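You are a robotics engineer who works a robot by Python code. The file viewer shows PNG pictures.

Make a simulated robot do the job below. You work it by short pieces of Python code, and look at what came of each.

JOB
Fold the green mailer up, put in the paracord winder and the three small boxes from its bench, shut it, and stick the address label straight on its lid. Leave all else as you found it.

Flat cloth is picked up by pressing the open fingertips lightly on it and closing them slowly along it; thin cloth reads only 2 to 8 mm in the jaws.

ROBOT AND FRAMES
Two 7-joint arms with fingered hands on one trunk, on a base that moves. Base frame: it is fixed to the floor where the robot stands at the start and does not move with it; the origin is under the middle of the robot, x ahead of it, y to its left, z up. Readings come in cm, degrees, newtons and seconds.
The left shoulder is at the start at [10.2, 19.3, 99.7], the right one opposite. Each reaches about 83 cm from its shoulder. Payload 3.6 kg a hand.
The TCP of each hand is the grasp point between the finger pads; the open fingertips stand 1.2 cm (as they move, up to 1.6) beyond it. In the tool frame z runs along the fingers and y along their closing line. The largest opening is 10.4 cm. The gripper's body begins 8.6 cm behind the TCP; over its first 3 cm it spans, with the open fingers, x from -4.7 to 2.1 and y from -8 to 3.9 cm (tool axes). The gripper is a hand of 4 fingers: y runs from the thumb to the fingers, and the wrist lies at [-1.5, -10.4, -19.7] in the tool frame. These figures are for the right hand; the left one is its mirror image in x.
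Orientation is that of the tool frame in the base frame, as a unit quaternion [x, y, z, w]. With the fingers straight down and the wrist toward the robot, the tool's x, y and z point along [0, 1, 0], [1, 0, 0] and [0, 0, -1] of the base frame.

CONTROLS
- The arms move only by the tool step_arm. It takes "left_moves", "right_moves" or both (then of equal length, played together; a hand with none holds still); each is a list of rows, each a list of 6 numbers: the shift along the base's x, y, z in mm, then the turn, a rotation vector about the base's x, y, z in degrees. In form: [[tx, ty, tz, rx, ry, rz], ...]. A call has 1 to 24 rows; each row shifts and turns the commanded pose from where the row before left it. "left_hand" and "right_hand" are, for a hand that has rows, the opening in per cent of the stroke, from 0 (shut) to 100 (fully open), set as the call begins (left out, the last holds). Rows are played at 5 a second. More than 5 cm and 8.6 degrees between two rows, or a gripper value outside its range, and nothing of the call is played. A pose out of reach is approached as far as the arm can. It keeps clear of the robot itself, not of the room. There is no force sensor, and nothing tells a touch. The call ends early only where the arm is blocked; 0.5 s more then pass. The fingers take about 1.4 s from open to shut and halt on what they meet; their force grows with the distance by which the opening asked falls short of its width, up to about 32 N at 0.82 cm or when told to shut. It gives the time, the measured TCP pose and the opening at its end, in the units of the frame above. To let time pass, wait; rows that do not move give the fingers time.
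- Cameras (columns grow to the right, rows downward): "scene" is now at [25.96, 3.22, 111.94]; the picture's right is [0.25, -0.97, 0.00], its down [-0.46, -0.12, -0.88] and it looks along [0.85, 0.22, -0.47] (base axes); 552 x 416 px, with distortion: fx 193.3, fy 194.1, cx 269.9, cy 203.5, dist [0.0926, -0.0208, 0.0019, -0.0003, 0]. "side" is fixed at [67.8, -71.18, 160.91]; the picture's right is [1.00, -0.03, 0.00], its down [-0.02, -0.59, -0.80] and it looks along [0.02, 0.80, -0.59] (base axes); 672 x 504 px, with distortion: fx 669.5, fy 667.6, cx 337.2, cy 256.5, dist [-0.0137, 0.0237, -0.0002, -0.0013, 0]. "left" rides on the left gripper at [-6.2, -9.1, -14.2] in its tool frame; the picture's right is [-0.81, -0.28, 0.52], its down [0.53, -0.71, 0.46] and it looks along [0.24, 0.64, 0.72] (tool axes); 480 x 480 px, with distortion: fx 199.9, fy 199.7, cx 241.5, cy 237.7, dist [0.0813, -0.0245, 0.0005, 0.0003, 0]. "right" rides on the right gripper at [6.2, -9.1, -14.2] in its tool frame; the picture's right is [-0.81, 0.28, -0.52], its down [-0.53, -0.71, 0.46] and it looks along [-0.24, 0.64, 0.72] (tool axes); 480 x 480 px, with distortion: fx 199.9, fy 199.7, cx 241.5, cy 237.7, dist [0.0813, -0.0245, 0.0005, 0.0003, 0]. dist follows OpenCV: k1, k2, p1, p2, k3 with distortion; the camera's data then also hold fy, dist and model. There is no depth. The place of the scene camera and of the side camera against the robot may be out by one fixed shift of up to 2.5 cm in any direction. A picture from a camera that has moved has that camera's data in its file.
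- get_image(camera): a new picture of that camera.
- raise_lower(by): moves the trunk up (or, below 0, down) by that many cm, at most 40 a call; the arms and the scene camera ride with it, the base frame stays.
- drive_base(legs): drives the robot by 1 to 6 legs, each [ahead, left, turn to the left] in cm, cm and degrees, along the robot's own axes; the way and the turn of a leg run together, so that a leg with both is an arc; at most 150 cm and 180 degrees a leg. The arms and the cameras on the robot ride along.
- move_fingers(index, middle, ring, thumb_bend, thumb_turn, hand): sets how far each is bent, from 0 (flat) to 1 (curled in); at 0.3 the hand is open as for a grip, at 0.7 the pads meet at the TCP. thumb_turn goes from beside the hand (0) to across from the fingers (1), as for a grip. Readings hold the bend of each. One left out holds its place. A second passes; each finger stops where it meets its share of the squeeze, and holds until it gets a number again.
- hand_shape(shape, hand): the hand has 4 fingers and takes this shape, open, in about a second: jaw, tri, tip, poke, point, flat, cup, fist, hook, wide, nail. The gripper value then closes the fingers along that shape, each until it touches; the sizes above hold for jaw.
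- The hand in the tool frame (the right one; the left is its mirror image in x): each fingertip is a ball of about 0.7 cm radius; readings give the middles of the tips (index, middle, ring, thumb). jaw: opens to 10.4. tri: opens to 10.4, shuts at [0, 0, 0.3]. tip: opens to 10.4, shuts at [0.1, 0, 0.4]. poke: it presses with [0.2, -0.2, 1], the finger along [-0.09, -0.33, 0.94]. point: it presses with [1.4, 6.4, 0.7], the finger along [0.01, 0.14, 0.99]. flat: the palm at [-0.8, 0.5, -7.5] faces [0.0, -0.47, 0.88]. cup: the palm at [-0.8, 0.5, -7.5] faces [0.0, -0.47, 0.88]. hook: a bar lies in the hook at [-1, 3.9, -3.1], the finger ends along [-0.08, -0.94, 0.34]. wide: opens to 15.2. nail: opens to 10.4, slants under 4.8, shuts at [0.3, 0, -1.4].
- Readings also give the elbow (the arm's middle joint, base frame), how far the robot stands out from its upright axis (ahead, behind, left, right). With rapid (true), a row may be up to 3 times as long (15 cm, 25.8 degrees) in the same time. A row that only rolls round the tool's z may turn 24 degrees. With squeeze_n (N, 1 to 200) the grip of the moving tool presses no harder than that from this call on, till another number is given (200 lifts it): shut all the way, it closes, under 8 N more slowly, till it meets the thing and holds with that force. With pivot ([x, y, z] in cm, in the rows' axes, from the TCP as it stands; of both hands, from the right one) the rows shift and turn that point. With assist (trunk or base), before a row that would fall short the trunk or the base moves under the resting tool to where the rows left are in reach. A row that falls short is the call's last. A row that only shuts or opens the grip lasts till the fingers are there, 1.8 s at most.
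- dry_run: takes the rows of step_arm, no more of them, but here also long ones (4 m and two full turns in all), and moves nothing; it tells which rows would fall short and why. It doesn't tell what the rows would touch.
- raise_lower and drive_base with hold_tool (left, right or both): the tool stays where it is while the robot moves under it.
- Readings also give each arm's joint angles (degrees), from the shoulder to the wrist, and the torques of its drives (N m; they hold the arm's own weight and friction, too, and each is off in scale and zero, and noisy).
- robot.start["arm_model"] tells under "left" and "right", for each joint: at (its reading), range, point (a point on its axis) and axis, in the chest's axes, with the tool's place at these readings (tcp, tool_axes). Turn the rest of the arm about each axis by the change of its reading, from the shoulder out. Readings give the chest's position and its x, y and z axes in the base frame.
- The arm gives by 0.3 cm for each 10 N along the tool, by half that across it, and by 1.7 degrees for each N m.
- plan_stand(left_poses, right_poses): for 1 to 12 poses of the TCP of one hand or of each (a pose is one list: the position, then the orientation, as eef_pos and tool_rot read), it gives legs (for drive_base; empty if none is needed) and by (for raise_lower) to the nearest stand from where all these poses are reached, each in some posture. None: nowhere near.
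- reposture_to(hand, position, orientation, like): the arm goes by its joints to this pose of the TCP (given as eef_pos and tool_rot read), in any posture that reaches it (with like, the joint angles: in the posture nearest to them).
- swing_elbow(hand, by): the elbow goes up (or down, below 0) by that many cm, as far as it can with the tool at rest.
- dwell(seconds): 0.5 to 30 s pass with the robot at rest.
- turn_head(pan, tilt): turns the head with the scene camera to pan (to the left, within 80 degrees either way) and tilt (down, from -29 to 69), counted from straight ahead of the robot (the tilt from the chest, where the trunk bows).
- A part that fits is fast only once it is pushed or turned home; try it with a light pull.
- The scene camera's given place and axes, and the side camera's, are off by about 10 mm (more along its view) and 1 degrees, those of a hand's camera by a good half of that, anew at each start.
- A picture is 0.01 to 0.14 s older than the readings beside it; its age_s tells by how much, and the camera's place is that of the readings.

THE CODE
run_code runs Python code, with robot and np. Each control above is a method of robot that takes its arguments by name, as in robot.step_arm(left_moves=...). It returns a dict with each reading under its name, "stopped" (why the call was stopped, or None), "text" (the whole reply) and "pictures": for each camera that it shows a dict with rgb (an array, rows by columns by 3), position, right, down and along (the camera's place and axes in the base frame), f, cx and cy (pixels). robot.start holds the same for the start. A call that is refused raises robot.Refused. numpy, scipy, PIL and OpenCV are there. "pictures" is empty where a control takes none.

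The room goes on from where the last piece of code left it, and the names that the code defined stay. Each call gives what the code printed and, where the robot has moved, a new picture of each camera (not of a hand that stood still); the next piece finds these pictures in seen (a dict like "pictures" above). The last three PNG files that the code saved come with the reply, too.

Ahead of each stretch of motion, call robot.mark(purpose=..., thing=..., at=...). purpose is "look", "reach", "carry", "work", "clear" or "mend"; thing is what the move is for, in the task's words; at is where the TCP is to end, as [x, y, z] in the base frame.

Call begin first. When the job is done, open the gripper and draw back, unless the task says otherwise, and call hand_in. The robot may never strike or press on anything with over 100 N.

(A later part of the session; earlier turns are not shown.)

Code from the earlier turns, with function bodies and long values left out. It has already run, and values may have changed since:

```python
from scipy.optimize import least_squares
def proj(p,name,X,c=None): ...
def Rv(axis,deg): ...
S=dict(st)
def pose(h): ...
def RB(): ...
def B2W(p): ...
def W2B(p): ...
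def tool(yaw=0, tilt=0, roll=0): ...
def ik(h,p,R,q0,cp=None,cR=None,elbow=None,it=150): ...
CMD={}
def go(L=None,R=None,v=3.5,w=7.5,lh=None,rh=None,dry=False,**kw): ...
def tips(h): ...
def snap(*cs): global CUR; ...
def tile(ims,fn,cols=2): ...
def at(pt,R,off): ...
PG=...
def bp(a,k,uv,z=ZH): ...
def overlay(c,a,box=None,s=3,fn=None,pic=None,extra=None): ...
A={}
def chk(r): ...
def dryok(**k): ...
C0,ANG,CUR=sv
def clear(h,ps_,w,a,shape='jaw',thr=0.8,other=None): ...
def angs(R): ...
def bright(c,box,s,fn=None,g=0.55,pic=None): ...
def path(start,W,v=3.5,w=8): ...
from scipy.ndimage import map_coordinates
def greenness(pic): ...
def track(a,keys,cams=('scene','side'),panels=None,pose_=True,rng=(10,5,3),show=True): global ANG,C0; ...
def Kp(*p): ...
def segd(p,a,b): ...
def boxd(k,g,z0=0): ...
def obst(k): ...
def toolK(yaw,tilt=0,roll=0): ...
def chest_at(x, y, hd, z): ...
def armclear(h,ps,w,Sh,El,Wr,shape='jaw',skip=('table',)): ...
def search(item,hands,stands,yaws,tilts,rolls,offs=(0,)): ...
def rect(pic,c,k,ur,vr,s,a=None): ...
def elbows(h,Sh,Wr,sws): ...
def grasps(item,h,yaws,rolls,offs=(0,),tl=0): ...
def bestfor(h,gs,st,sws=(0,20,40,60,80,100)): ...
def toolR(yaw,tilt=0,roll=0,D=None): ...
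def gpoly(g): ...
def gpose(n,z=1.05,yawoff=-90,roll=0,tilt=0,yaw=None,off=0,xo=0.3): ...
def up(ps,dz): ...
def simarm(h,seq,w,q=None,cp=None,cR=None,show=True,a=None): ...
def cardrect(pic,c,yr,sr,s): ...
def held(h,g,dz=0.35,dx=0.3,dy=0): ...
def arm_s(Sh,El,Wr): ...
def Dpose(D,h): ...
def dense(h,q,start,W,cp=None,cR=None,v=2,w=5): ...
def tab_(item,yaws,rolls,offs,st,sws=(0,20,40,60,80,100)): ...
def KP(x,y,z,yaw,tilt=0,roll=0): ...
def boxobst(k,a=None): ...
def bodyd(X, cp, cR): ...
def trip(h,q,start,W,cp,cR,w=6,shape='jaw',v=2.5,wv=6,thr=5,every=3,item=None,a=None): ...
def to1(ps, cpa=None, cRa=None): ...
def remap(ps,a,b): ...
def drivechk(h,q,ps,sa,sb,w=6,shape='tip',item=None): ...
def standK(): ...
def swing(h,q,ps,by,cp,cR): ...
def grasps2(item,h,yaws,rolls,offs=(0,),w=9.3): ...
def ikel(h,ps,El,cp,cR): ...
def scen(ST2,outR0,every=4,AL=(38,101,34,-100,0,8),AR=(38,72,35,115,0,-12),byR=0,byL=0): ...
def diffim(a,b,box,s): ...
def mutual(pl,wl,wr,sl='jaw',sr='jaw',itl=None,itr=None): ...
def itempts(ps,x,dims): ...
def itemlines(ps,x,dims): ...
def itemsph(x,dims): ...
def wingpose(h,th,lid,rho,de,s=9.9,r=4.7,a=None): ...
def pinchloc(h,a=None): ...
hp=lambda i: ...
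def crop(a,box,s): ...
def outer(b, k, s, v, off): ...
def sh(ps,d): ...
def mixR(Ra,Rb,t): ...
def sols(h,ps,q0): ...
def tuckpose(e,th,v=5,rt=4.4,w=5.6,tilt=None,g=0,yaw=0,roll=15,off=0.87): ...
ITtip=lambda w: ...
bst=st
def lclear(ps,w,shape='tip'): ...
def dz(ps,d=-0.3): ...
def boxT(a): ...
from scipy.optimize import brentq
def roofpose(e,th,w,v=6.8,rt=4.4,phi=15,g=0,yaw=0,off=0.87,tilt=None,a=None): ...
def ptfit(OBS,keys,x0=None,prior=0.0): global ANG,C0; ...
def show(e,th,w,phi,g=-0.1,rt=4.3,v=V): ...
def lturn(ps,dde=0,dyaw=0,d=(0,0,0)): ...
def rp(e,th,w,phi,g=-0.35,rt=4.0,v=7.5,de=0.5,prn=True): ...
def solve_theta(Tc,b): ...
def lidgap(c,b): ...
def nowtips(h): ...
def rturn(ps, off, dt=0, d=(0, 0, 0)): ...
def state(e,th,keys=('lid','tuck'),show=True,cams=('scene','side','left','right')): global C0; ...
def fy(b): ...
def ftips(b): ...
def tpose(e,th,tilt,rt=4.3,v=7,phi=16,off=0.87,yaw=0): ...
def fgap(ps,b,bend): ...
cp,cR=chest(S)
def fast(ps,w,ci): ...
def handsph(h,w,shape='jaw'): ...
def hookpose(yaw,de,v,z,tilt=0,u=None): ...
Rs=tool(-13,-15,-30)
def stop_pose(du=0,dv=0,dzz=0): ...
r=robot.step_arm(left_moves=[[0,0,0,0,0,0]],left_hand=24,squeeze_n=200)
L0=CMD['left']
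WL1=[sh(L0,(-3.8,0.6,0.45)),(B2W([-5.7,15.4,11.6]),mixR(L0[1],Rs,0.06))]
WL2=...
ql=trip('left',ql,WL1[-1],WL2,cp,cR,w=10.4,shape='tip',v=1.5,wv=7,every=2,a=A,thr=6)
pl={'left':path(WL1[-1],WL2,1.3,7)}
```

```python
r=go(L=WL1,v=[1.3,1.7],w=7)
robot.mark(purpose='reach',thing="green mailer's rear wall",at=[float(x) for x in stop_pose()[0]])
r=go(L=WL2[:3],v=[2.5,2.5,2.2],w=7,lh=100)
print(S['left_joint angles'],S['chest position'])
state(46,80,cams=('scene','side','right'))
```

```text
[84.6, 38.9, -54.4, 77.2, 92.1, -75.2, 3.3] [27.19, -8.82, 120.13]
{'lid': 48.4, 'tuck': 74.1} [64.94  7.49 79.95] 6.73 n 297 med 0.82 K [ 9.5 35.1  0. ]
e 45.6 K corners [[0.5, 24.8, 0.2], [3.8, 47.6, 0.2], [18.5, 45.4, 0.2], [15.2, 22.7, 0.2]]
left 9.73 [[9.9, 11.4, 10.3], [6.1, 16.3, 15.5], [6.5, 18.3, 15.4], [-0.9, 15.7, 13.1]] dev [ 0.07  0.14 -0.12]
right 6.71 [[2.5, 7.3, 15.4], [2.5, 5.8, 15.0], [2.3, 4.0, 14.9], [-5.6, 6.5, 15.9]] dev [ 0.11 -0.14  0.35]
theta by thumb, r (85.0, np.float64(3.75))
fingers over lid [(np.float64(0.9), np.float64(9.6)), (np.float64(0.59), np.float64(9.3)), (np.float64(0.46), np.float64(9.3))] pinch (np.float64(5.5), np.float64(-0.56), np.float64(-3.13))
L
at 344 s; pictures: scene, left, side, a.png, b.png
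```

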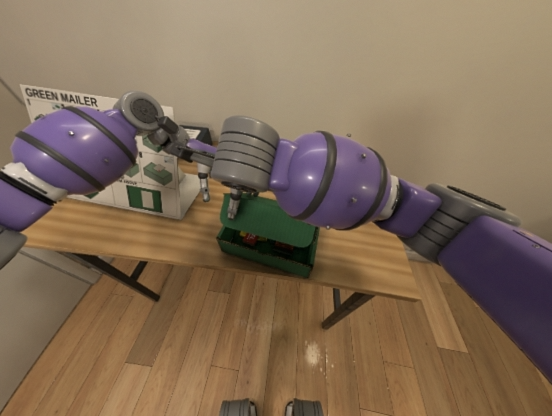

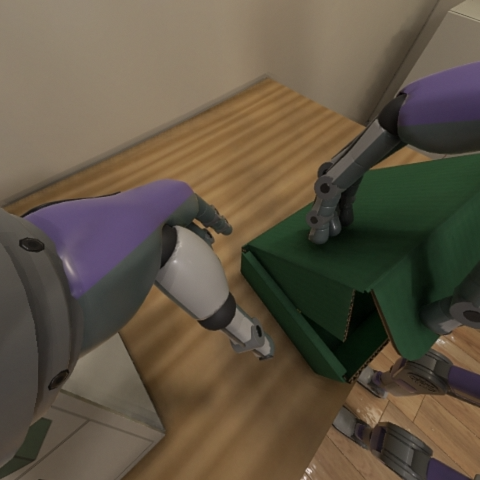

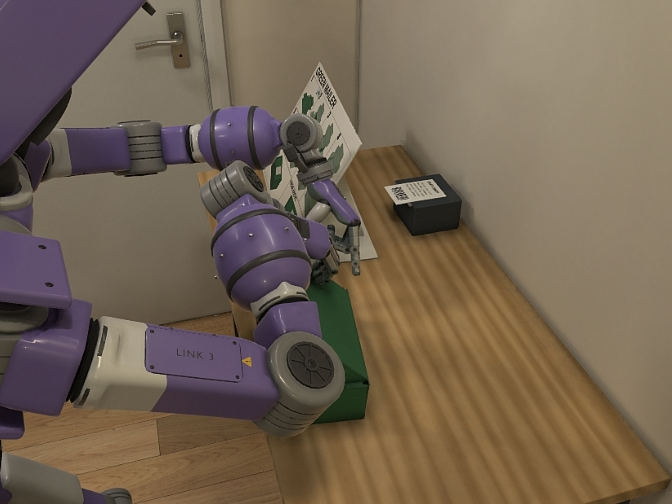

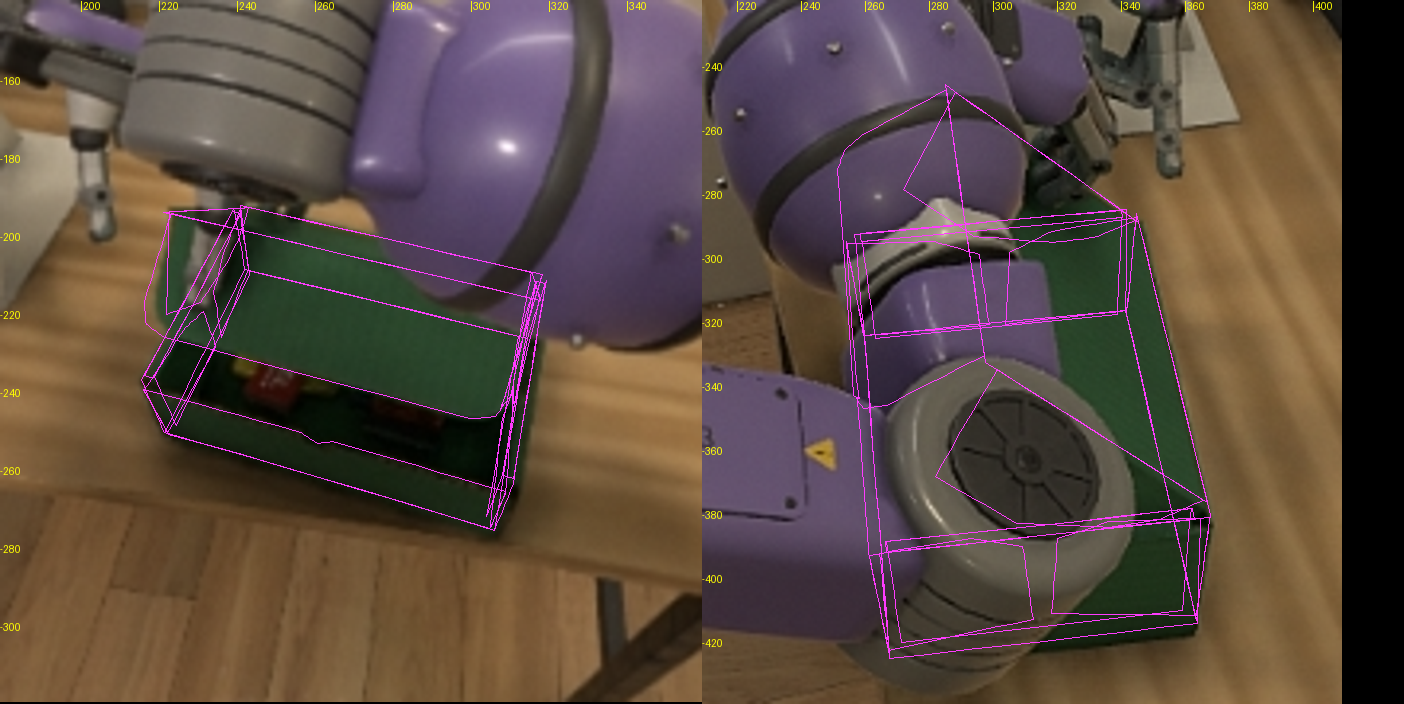

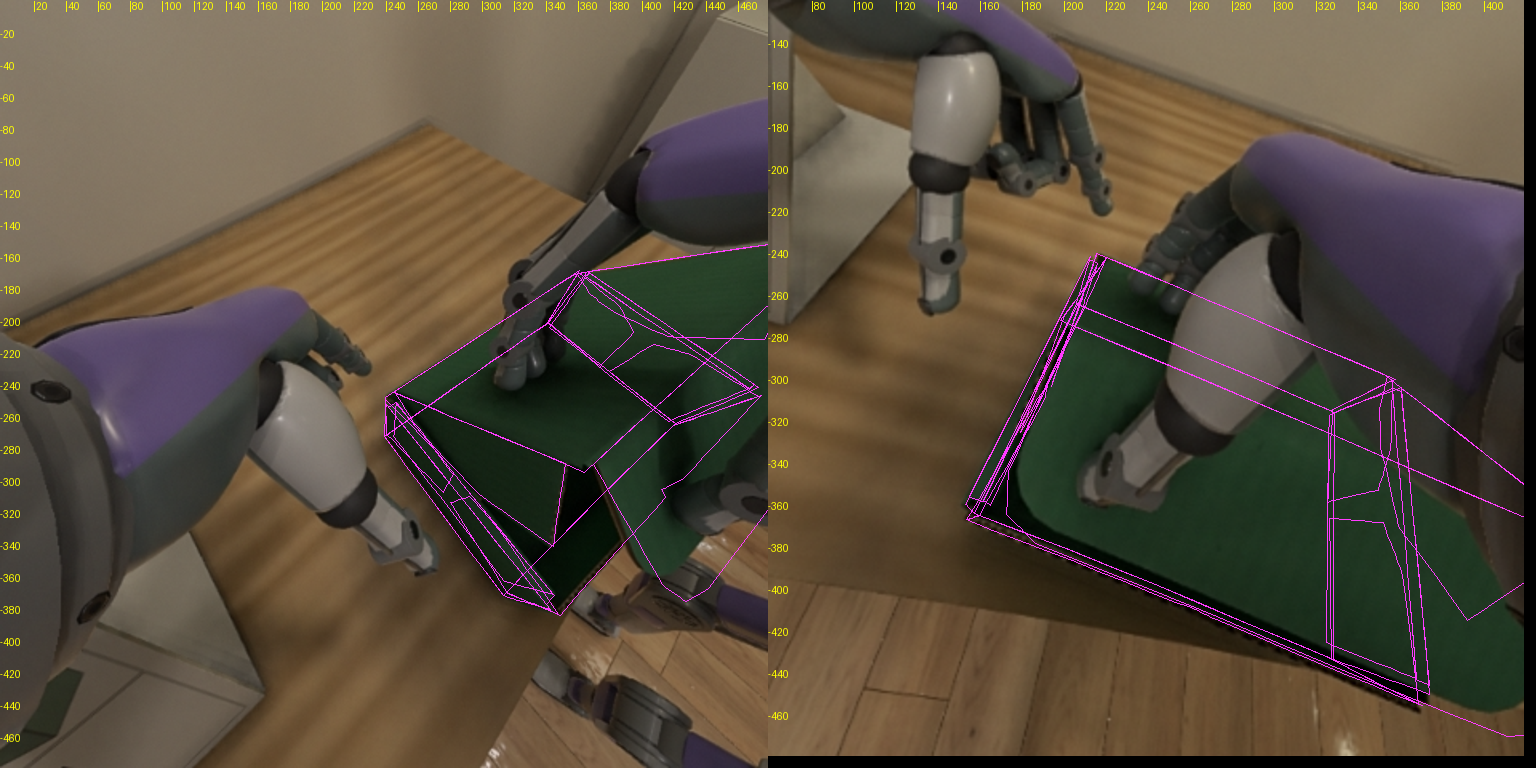

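```python
tile([bright('left',(300,250,460,410),5.5,None,0.55),bright('right',(340,380,460,480),5.5,None,0.6)],'a.png',2)
print(PG['tuck'])
```

```text
[(29, -10), (34, -10), (35.15, -9.5), (35.6, -8.3), (35.6, 8.3), (35.15, 9.5), (34, 10), (29, 10)]
at 344 s; pictures: a.png
```

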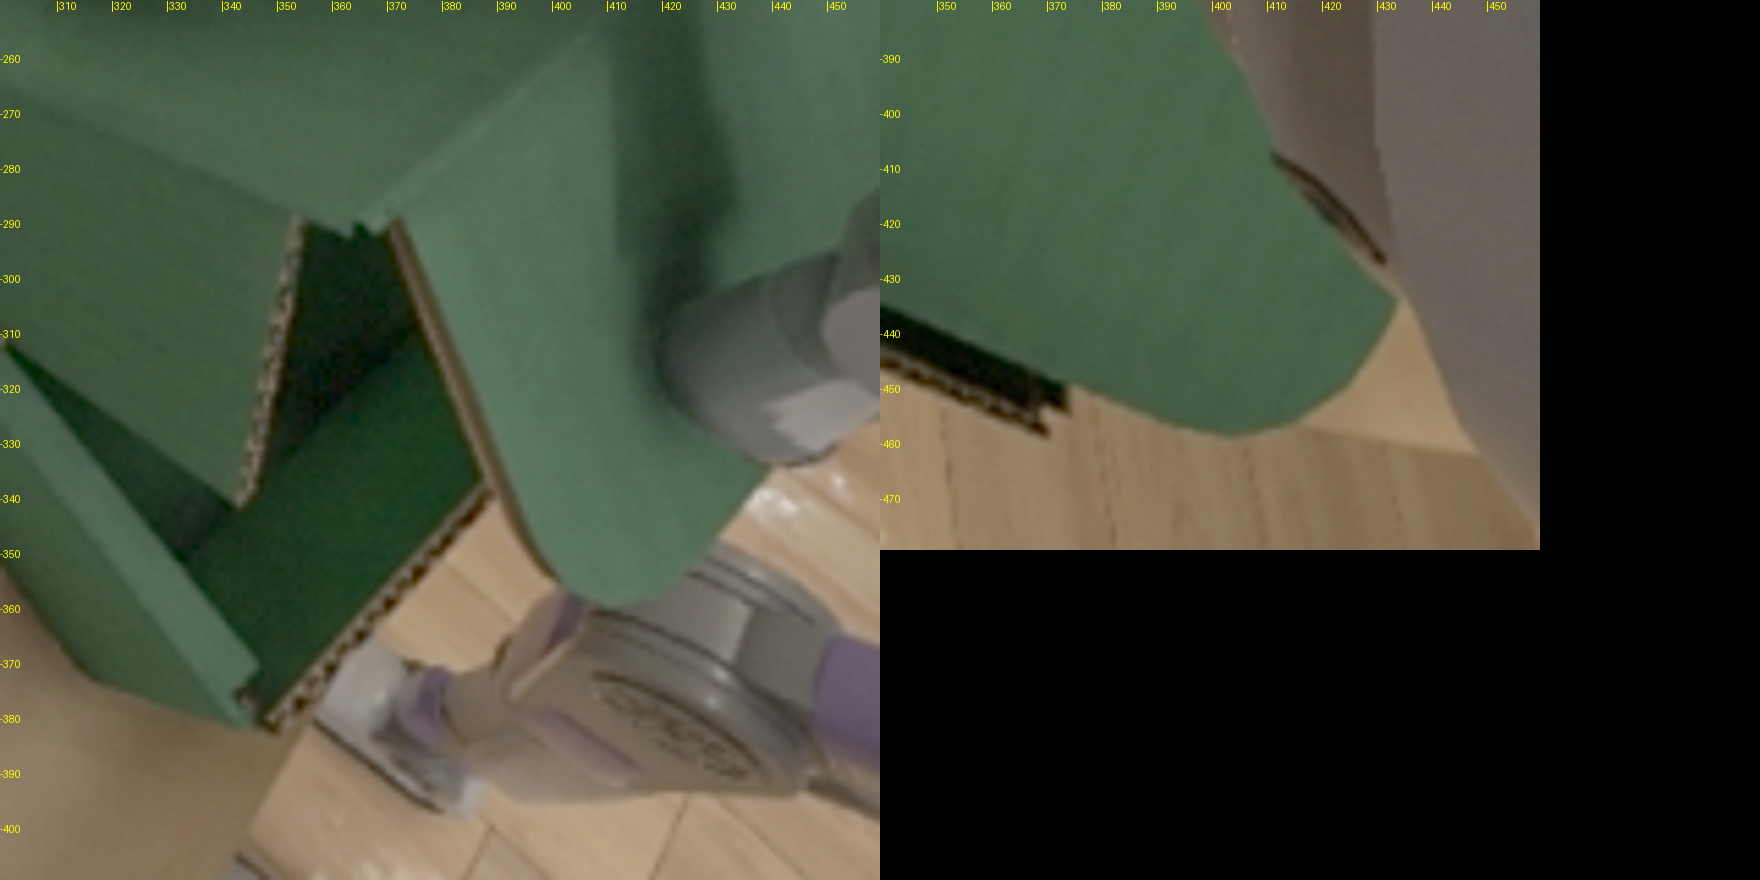

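```python
def edgept(c,x0,y0,dx,dy,R_=8):
    g=greenness(CUR[c]);ts=np.arange(-R_,R_,0.25);v=map_coordinates(g,[y0+ts*dy,x0+ts*dx],order=1);return v.round(2)
def linedist(c,P,px):
    uv=proj(CUR[c],c,B2W(np.linspace(P[0],P[1],60)));d=np.linalg.norm(uv-px,axis=1);i=min(max(np.nanargmin(d),1),58);t=uv[i+1]-uv[i-1];t/=np.linalg.norm(t);return np.cross(t,px-uv[i])
C0=np.array([64.87,7.35,79.95]);ANG=6.55
def res(x,pr=False):
    e,th,L,du,dv=x;b=bst(e,th);o=np.array([du,dv,0]);r=[]
    tip=bp(b,'tuck',[(29+L,-8),(29+L,8.3)],z=0)+o;side=bp(b,'tuck',[(29,10),(33.5,10)],z=0)+o
    for c,px in (('left',(428,347)),('left',(438,335)),('right',(373,449)),('right',(390,455.5))): r.append(linedist(c,tip if c!='left' else bp(b,'tuck',[(29+L,4),(29+L,9)],z=0)+o,np.array(px)))
    for px in ((373,291),(394,340)): r.append(linedist('left',side,np.array(px)))
    r+=list(proj(CUR['left'],'left',B2W(bp(b,'lid',(29,10.45),z=0)+o))[0]-(364,292))
    r+=list(proj(CUR['left'],'left',B2W(bp(b,'F',(-14.6,11.2))+o))[0]-(348.5,381.5))
    r+=list(proj(CUR['right'],'right',B2W(bp(b,'F',(-14.6,-11.2))+o))[0]-(369.5,457.5))
    r+=[du*3,dv*3]
    return np.array(r)
s_=least_squares(res,[46,80,6.3,0,0]);print(s_.x.round(2),s_.fun.round(1))
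A.update(lid=94-s_.x[0],tuck=s_.x[1]);print(solve_theta(tips('right')[3],A),[lidgap(c,A) for c in tips('right')[:3]])
```

```text
[45.32 84.98  6.88  0.13  0.03] [ 0.8  0.7 -0.8 -0.3  0.2 -2.5  0.8 -0.3  1.3  0.8  2.3 -1.6  0.4  0.1]
(85.3, np.float64(3.62)) [(np.float64(0.99), np.float64(9.5)), (np.float64(0.69), np.float64(9.2)), (np.float64(0.56), np.float64(9.2))]
at 344 s; pictures: none, as the robot has not moved
```

```python
C0=np.array([64.99,7.4,79.95]);ANG=6.55;A.update(lid=48.7,tuck=85)
PG['tuck']=[(29,-10),(33.6,-10),(35.1,-9.3),(35.8,-7.8),(35.8,7.8),(35.1,9.3),(33.6,10),(29,10)]
r=go(L=[stop_pose(0.9,0.3,0.4),stop_pose(0.05,-0.1,0.1)],v=[1.5,0.5])
print(tips('left').round(2).tolist(),W2B(pose('left')[0])-W2B(CMD['left'][0]),clear('left',pose('left'),9.9,A,'tip',0.9))
robot.mark(purpose='work',thing="green mailer's tuck flap",at=[float(x) for x in CMD['right'][0]])
r=robot.move_fingers(index=0.63,middle=0.63,ring=0.63,hand='right');chk(r);print(S['right_bend'],S['right_fingertips'])
TTc=np.array(S['right_fingertips'][3]);FT=np.array(S['right_fingertips'][:3])
def vpose(e,th,rt=4.0,v=6.9,phi=14,g=0.0,off=0.87):
    f=lambda t:min(lidgap(W2B((lambda ps:ps[0]+ps[1]@c)(tpose(e,th,t,rt,v,phi,off)[0])),bst(e,th))[0] for c in FT)-g
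    t=brentq(f,-30,70,xtol=0.05);return tpose(e,th,t,rt,v,phi,off)[0],round(t,1)
print(angs(CMD['right'][1]),W2B(CMD['right'][0]),[lidgap(c,A) for c in tips('right')[:3]],solve_theta(tips('right')[3],A))
for k in ((45.3,85,3.7),(44.5,95,3.9),(43.5,105,4.0),(30,105,4.0),(20,105,4.0)):
    ps,t=vpose(*k);print(k,t,W2B(ps[0]).round(2),ik('right',*ps,S['right_joint angles'])[0].round(),mutual({'left':[CMD['left']],'right':[ps]},10,7,'tip','jaw'))
```

```text
[[8.87, 9.69, 6.12], [5.11, 14.57, 11.32], [5.49, 16.5, 11.22], [-1.95, 13.92, 8.95]] [-0.    0.17 -0.16] idxtip/B:-0.1 idxtip/lid:0.3 idx/lid:0.5 idx/B:0.5 idxtip/wL:0.6 idx/wL:0.7 idxtip/eBL:0.7 idx/eBL:0.8
[0.62, 0.68, 0.65, 0.38, 1.0] [[0.59, 1.65, 0.46], [-1.12, 1.24, 0.21], [-2.68, 1.51, -0.06], [-0.27, -5.73, 0.05]]
[-1.  -3.1 16. ] [-0.08  7.32 15.46] [(np.float64(0.4), np.float64(10.1)), (np.float64(-0.06), np.float64(10.3)), (np.float64(-0.01), np.float64(10.0))] (82.2, np.float64(3.75))
(45.3, 85, 3.7) -2.6 [ 0.14  7.15 15.71] [  88.   13.  -70.  112.   30. -105.   99.] (5.3, 0, 'thbase', 'idxtip')
(44.5, 95, 3.9) 2.1 [ 0.24  7.15 15.27] [  88.   13.  -74.  113.   25. -105.  101.] (5.3, 0, 'palm', 'idxtip')
(43.5, 105, 4.0) 4.5 [ 0.53  7.15 14.7 ] [  88.   13.  -76.  114.   22. -104.  101.] (5.2, 0, 'palm', 'idxtip')
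(30, 105, 4.0) 18.0 [-0.98  7.15 12.76] [  87.   12.  -88.  117.    5. -108.  107.] (5.2, 0, 'thbase', 'idxtip')
(20, 105, 4.0) 28.0 [-1.79  7.15 11.14] [  86.   10.  -98.  115.   -7. -111.  111.] (5.2, 0, 'thbase', 'idxtip')
at 349 s; pictures: scene, right, left, side
```

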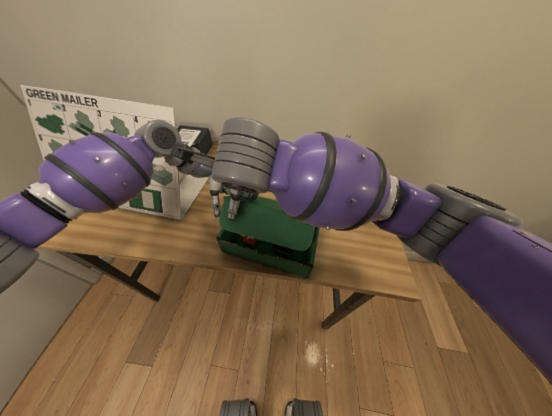

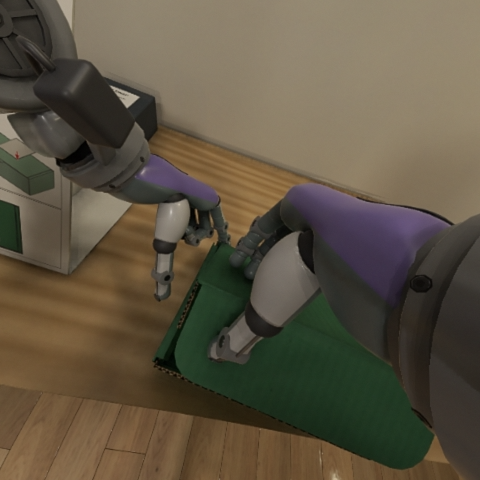

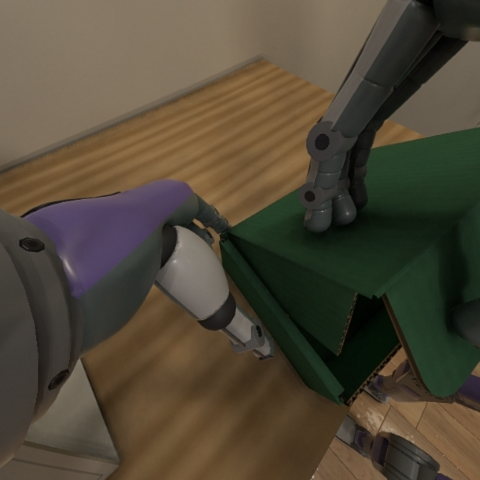

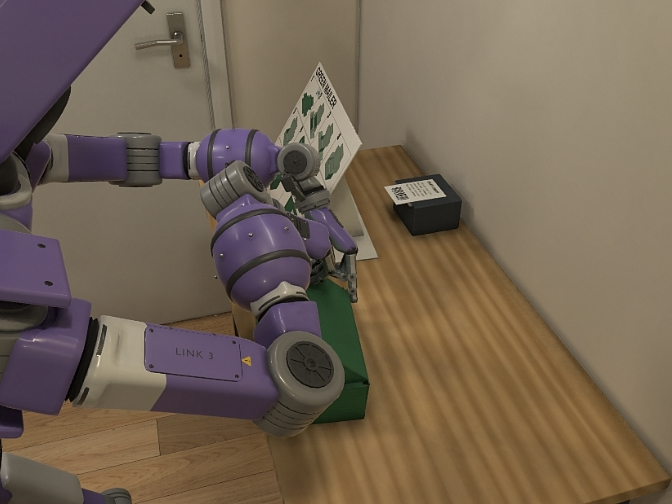

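```python
def lfit(e,th):
    snap();A.update(lid=180-A['B']-e,tuck=th)
    b=dict(A)
    track(A,['lid','tuck'],['left','scene'],panels=['lid','tuck','wL'],pose_=False,rng=(14,7,3))
    print('e %.1f'%(180-A['B']-A['lid']),'theta by thumb',solve_theta(tips('right')[3],A),'fingers',[lidgap(c,A) for c in tips('right')[:3]])
    for h in ('left','right'): print(h,tips(h)[[0,3]].round(2).tolist(),'dev',W2B(pose(h)[0])-W2B(CMD[h][0]))
    tile([overlay('left',A,(200,200,480,460),3),overlay('scene',A,(195,170,345,300),5.2)],'a.png',2)
SW=[dz(vpose(*k,off=0.72,g=0.05)[0],-0.35) for k in ((43.5,92,3.75),(43,105,3.9))]
print([W2B(p[0]).round(2) for p in [CMD['right']]+SW])
robot.mark(purpose='work',thing="green mailer's tuck flap",at=[float(x) for x in SW[-1][0]])
r=go(R=SW,v=0.35,w=2.5)
lfit(43,103)
```

```text
[array([-0.08,  7.32, 15.46]), array([ 0.2 ,  7.15, 14.81]), array([ 0.65,  7.15, 14.2 ])]
{'lid': 54.3, 'tuck': 101.0} [64.99  7.4  79.95] 6.55 n 52 med 0.64 K [ 9.5 35.   0. ]
e 39.7 theta by thumb (104.1, np.float64(2.85)) fingers [(np.float64(1.11), np.float64(8.9)), (np.float64(0.91), np.float64(8.6)), (np.float64(0.81), np.float64(8.5))]
left [[8.89, 9.68, 6.14], [-1.93, 13.91, 8.97]] dev [ 0.02  0.16 -0.14]
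right [[2.34, 7.69, 14.52], [-5.15, 6.86, 14.32]] dev [ 0.02 -0.14  0.52]
at 351 s; pictures: scene, right, left, side, a.png
```

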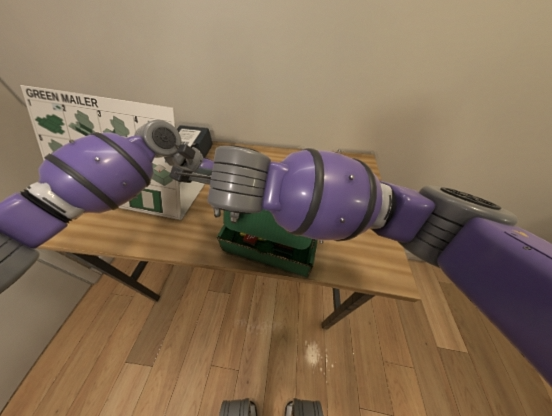

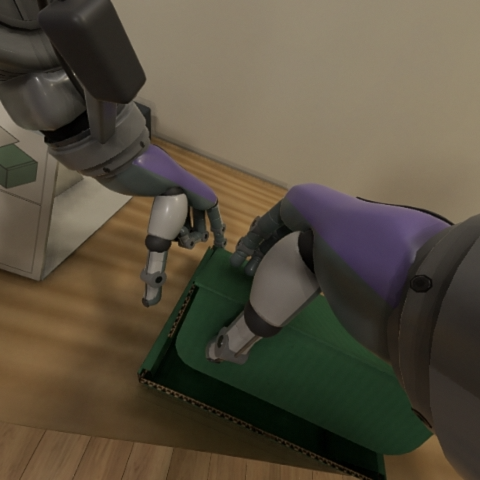

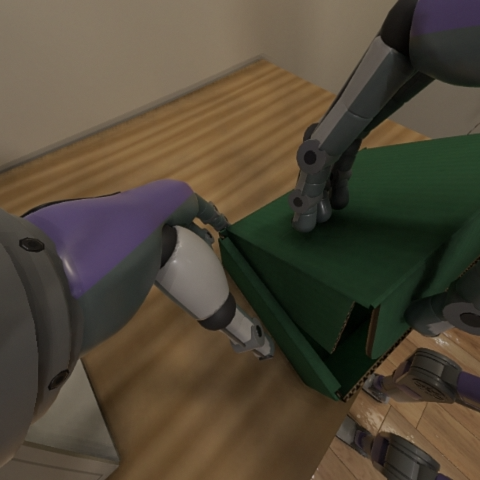

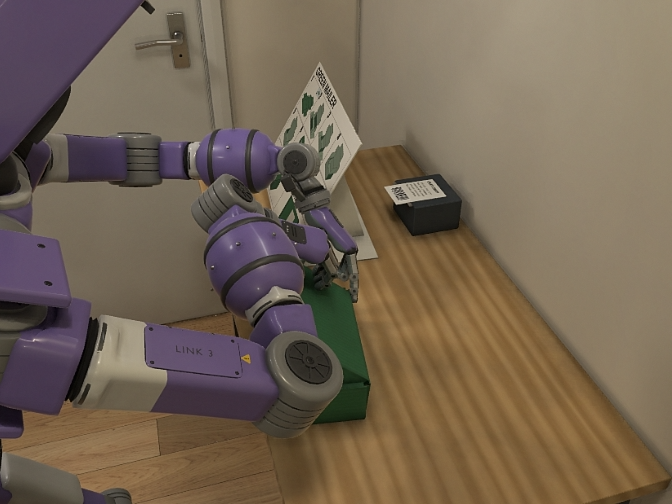

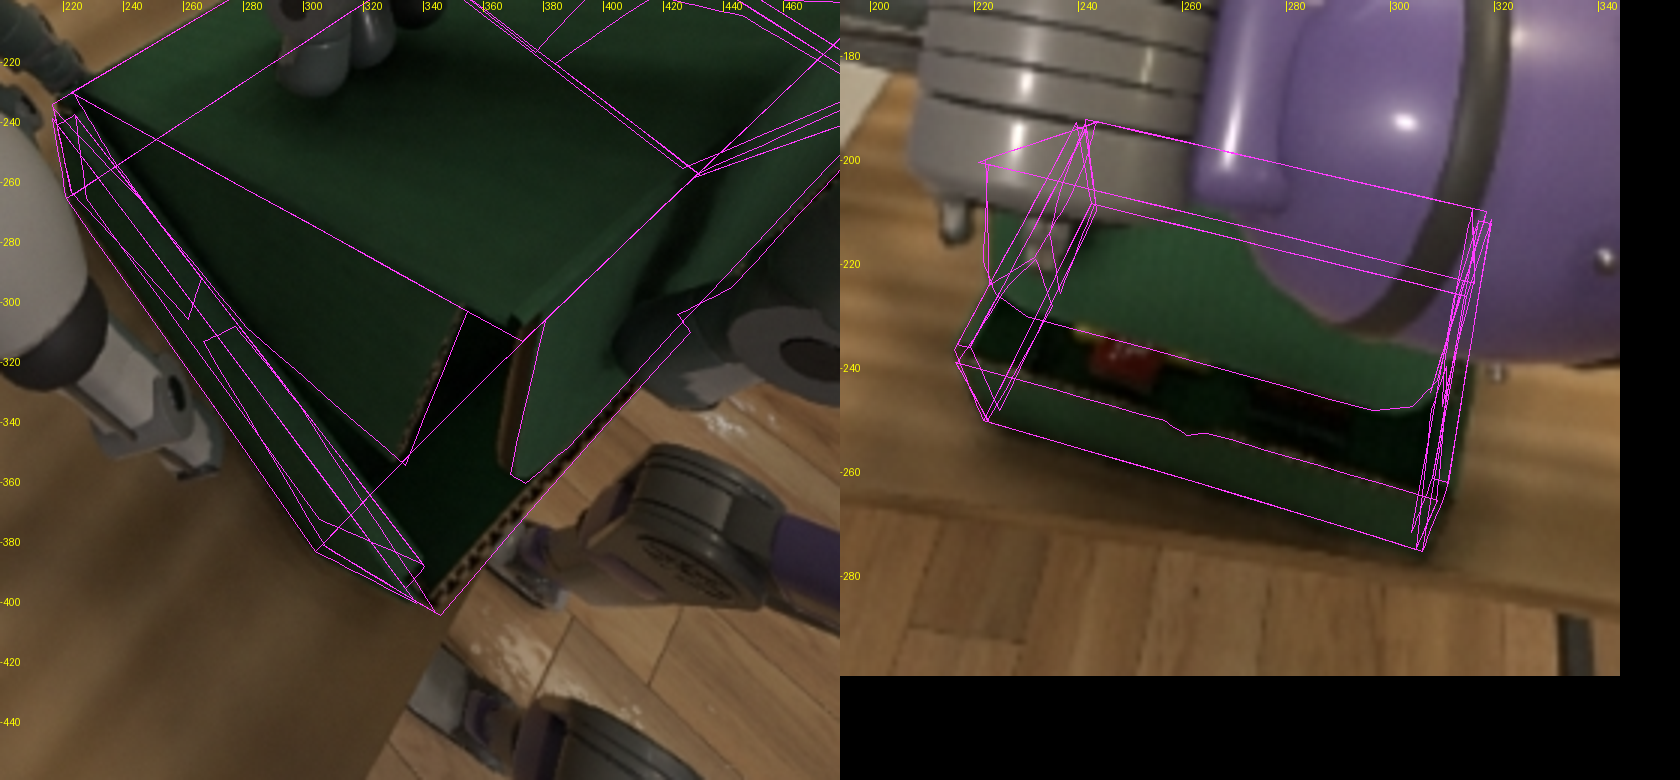

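```python
def hrot(ps,de):
    c=B2W([7.85,0,7.35]);G=Rv(RB()@[0,1,0],de);return (c+G@(ps[0]-c),G@ps[1])
RH=CMD['right']
SW=[hrot(RH,-d) for d in (4.5,9,13)]
print([W2B(p[0]).round(2) for p in [RH]+SW],angs(SW[-1][1]))
ok=dryok(R=SW+[hrot(RH,-19),hrot(RH,-25)],v=0.7,w=3)
if ok:
    robot.mark(purpose='work',thing="green mailer's lid",at=[float(x) for x in SW[-1][0]])
    r=go(R=SW,v=0.6,w=2.5)
    lfit(31,103);print(S['right_joint angles'])
```

```text
[array([ 0.65,  7.15, 14.2 ]), array([ 0.14,  7.15, 13.61]), array([-0.33,  7.15, 12.99]), array([-0.7 ,  7.15, 12.41])] [ 4.2 17.5 13.4]
dry 10 every row is in reach
right fingertips at the last pose, as now bent (base frame): [[64.1, 15.1, 91.4], [64.6, 13.5, 91.0], [64.7, 11.8, 91.0], [57.7, 13.5, 87.9]]
{'lid': 75.9, 'tuck': 93.4} [64.99  7.4  79.95] 6.55 n 37 med 0.75 K [ 9.5 35.   0. ]
Traceback (most recent call last):
  File "code271", line 10, in <module>
    lfit(31,103);print(S['right_joint angles'])
    ~~~~^^^^^^^^
  File "code270", line 5, in lfit
    print('e %.1f'%(180-A['B']-A['lid']),'theta by thumb',solve_theta(tips('right')[3],A),'fingers',[lidgap(c,A) for c in tips('right')[:3]])
                                                          ~~~~~~~~~~~^^^^^^^^^^^^^^^^^^^^
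  File "code251", line 9, in solve_theta
    th=brentq(f,20,135);return round(th,1),round((np.linalg.inv(boxT(dict(b,tuck=th))['tuck'])@np.r_[Tc,1])[0]-29,2)
ValueError: f(a) and f(b) must have different signs
at 355 s; pictures: scene, right, left, side
```

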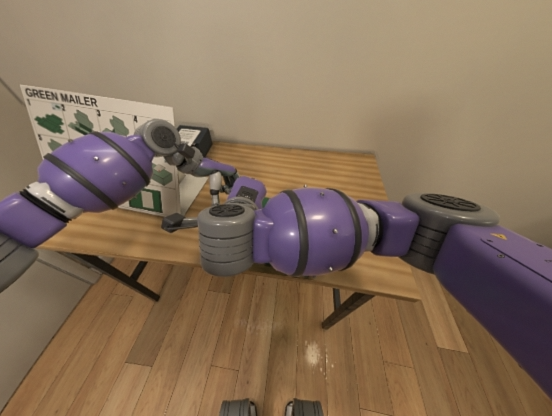

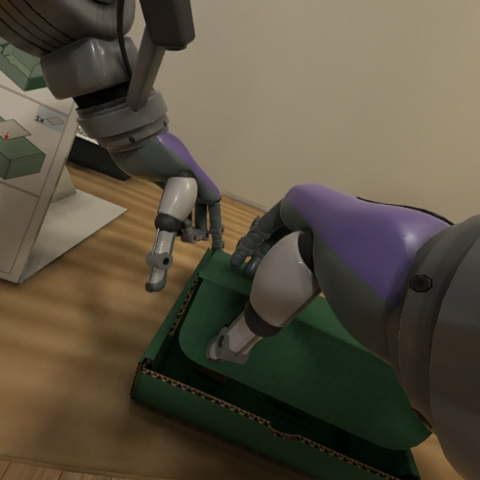

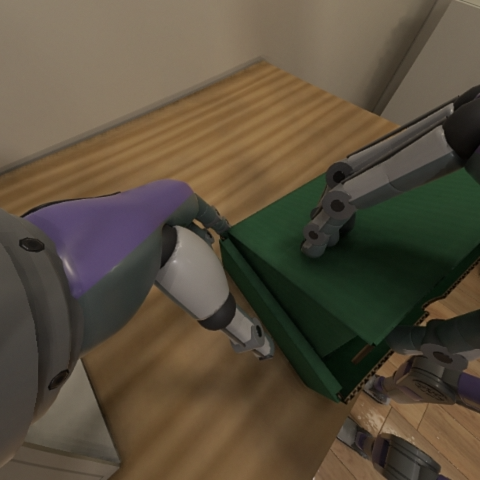

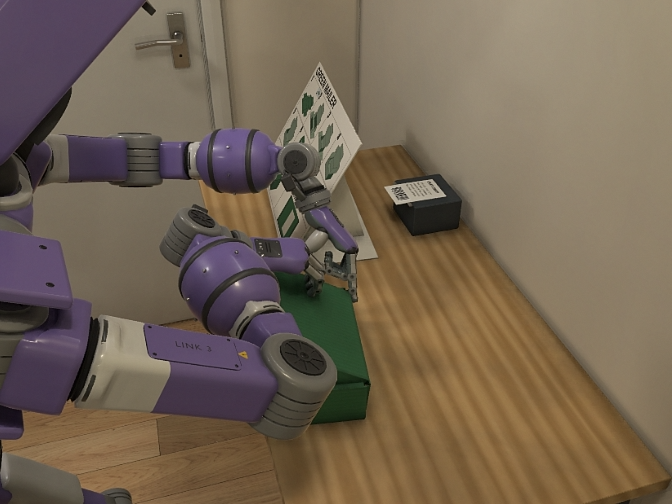

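```python
def efit(px,cam='left'):
    s_=least_squares(lambda x:proj(CUR[cam],cam,B2W(bp(bst(x[0],100),'lid',(29,10.45),z=0)))[0]-px,[30]);print('e',s_.x.round(1),s_.fun.round(1));A.update(lid=180-A['B']-s_.x[0],tuck=103)
    try: th=solve_theta(tips('right')[3],A);A.update(tuck=th[0]);print('theta,r',th)
    except Exception: pass
    print('fingers',[lidgap(c,A) for c in tips('right')[:3]],'flap tip',bp(A,'tuck',(35.8,0)).round(2),'F top',bp(A,'F',(-14.6,5)).round(2))
    for h in ('left','right'): print(h,tips(h)[[0,3]].round(2).tolist(),'dev',W2B(pose(h)[0])-W2B(CMD[h][0]))
efit((374,345));print(S['right_joint angles'])
tile([bright('left',(300,270,460,430),5,None,0.55),overlay('right',A,(110,230,450,480),2.6)],'a.png',2)
```

```text
e [30.8] [5.1 0.7]
theta,r (105.9, np.float64(3.92))
fingers [(np.float64(0.55), np.float64(8.9)), (np.float64(0.23), np.float64(8.7)), (np.float64(0.28), np.float64(8.6))] flap tip [[-6.17  0.    8.14]] F top [[-7.9  5.   7.3]]
left [[9.1, 9.73, 6.29], [-1.75, 13.84, 9.01]] dev [ 0.21  0.09 -0.08]
right [[0.98, 7.8, 13.12], [-6.27, 6.88, 11.15]] dev [ 0.01 -0.03  0.52]
[86.8, 12.1, -86.9, 116.8, 6.0, -107.3, 106.7]
at 355 s; pictures: a.png
```

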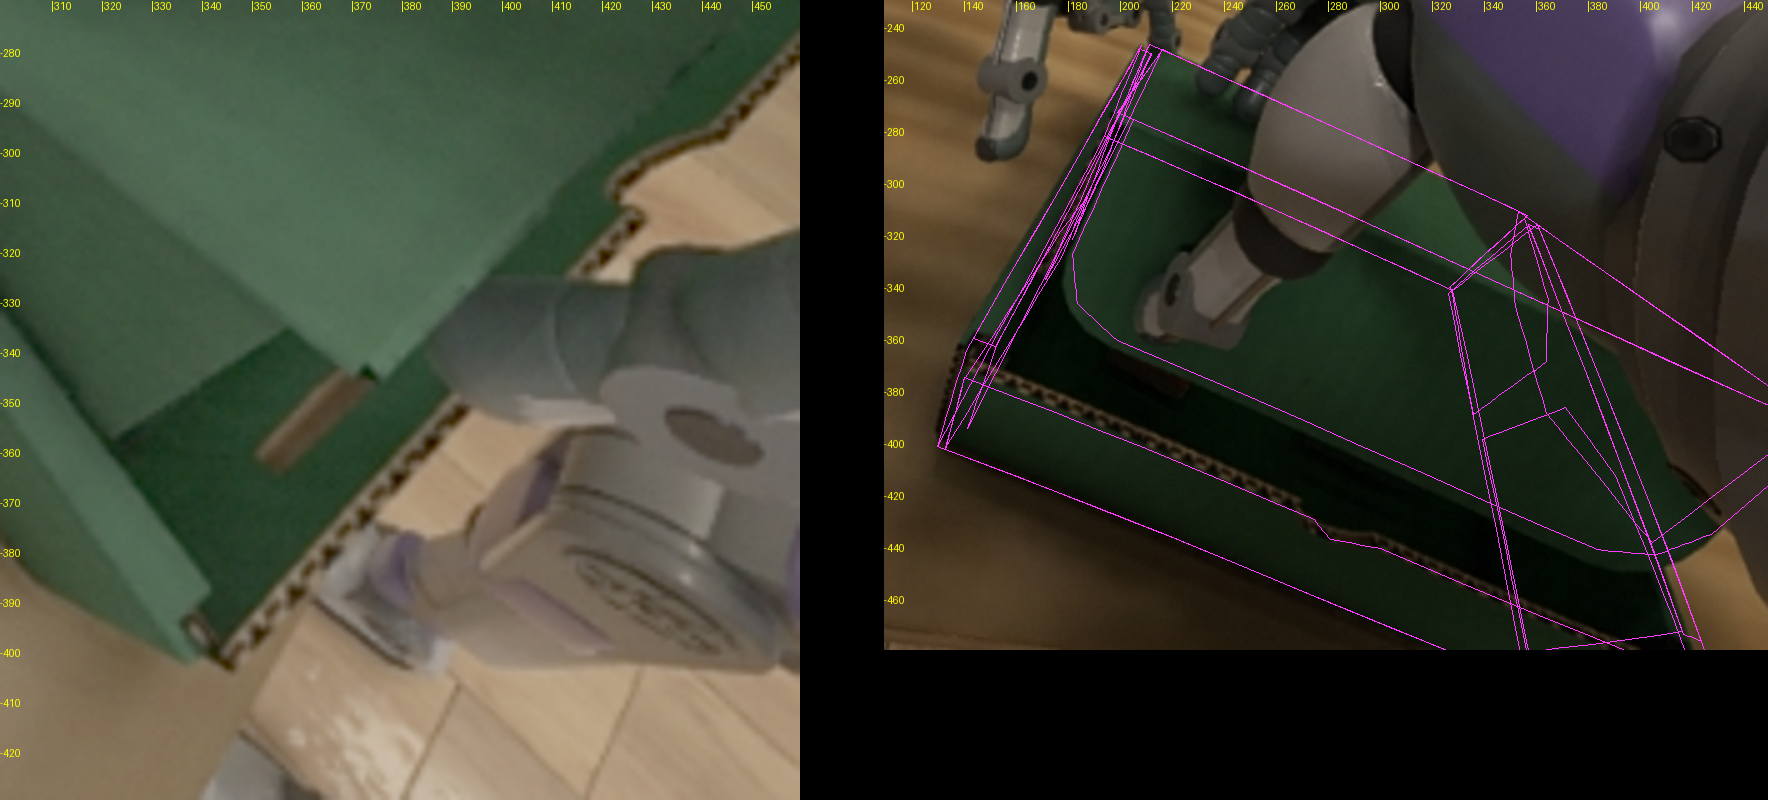

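```python
SW=[hrot(RH,-d) for d in (17,21,24.7)]
robot.mark(purpose='work',thing="green mailer's lid, flap into the box",at=[float(x) for x in SW[-1][0]])
r=go(R=SW,v=0.6,w=2.1)
snap();print(S['right_joint angles'],tips('right').round(2).tolist())
A.update(lid=94-19.5,tuck=105)
print(proj(CUR['left'],'left',B2W(bp(A,'lid',(29,10.45),z=0))))
tile([bright('left',(280,280,460,440),4.8,None,0.55),overlay('right',A,(90,230,430,480),2.6)],'a.png',2)
```

```text
[85.1, 9.8, -97.5, 115.2, -9.1, -110.3, 110.2] [[0.08, 7.93, 11.65], [0.22, 6.29, 11.26], [0.31, 4.48, 11.28], [-6.6, 7.02, 8.24]]
[[369.46 369.04]]
at 356 s; pictures: scene, right, side, a.png
```

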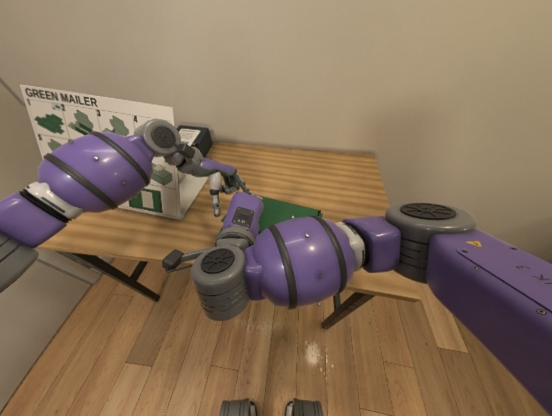

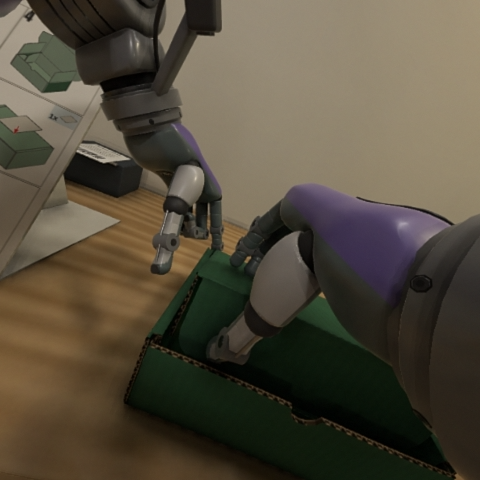

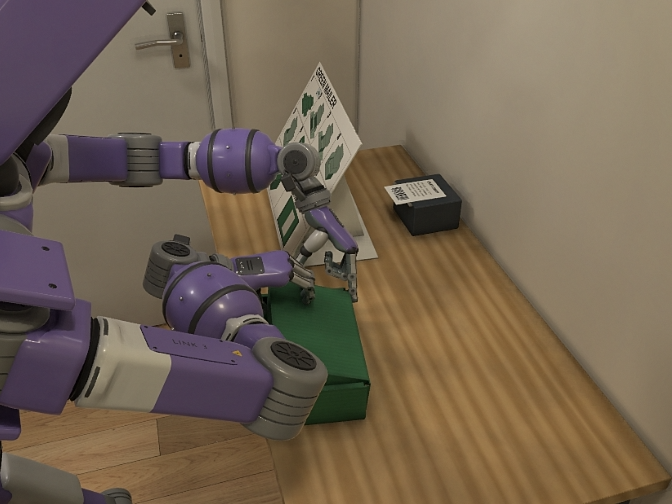

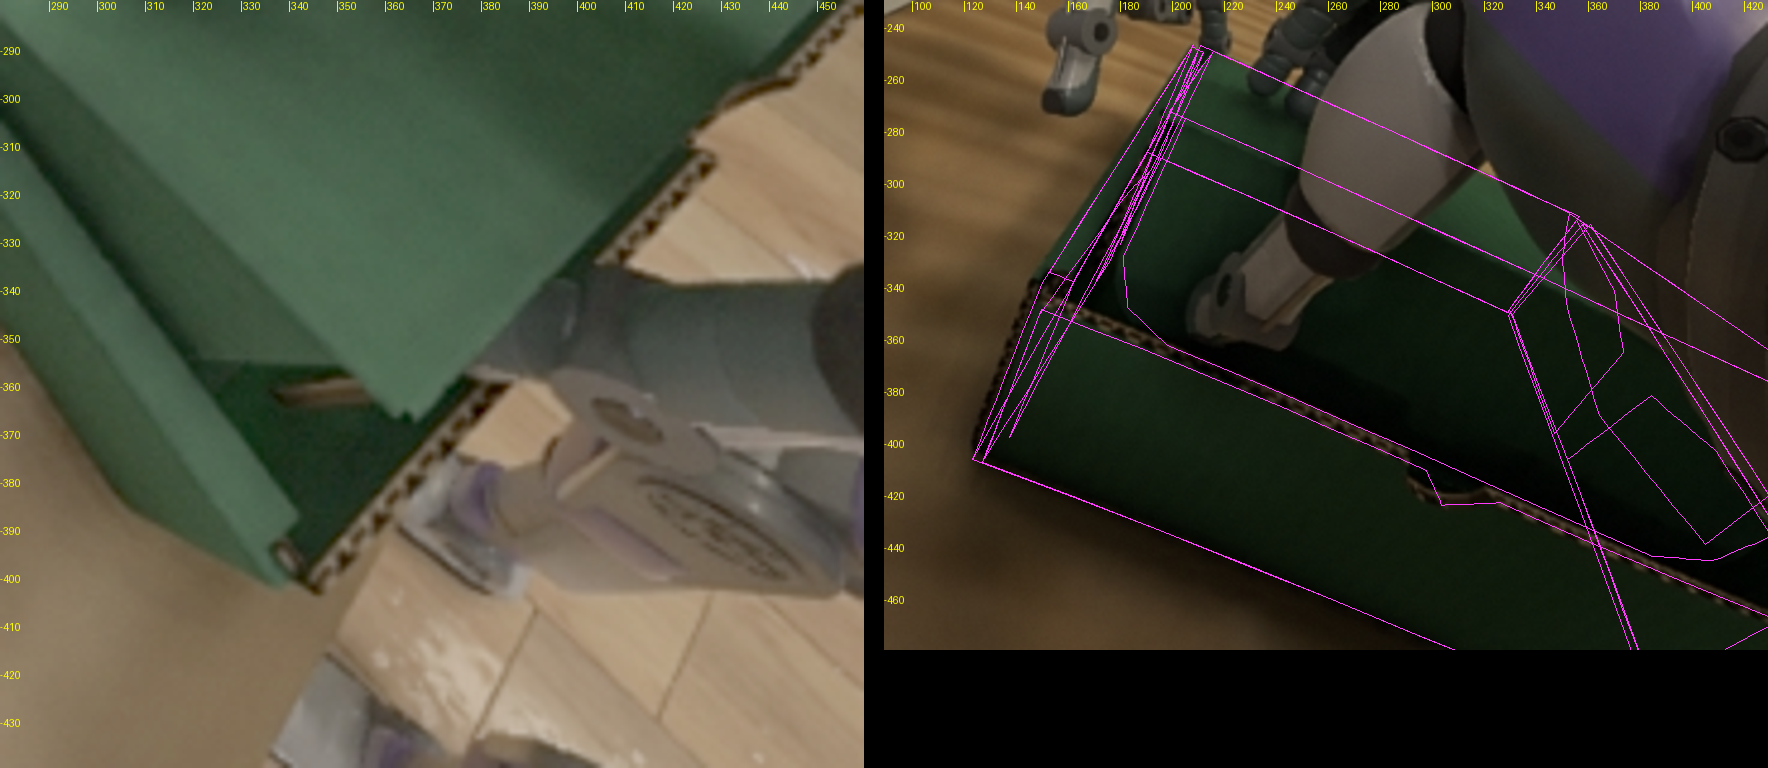

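```python
FM=FT[1]
R1=hrot(rturn(CMD['right'],FM,-7.5,(-0.3,0,0.1)),-1.5)
print(W2B(R1[0]+R1[1]@TTc)+[0,0,0.5],W2B(R1[0]+R1[1]@FM)+[0,0,0.5])
r=go(R=[R1],v=0.5,w=3.2)
print(tips('right').round(2).tolist())
r=robot.move_fingers(thumb_bend=0.15,hand='right');chk(r);print(S['right_bend'],S['right_fingertips'],tips('right').round(2).tolist())
snap()
tile([bright('left',(280,280,460,440),4.8,None,0.55),bright('right',(90,230,430,480),2.6,None,0.55)],'a.png',2)
```

```text
[-7.19  6.9   8.76] [-0.63  6.11 11.13]
[[-0.15, 7.8, 11.48], [0.1, 6.18, 11.26], [0.11, 4.53, 11.06], [-7.14, 6.89, 8.73]]
[0.62, 0.62, 0.63, 0.22, 1.0] [[0.59, 1.65, 0.46], [-1.05, 1.8, 0.36], [-2.83, 1.58, -0.07], [-0.58, -7.05, -0.32]] [[-0.16, 7.86, 11.35], [0.09, 6.25, 11.13], [-0.11, 4.42, 11.02], [-8.36, 6.56, 8.38]]
at 361 s; pictures: scene, right, left, side, a.png
```

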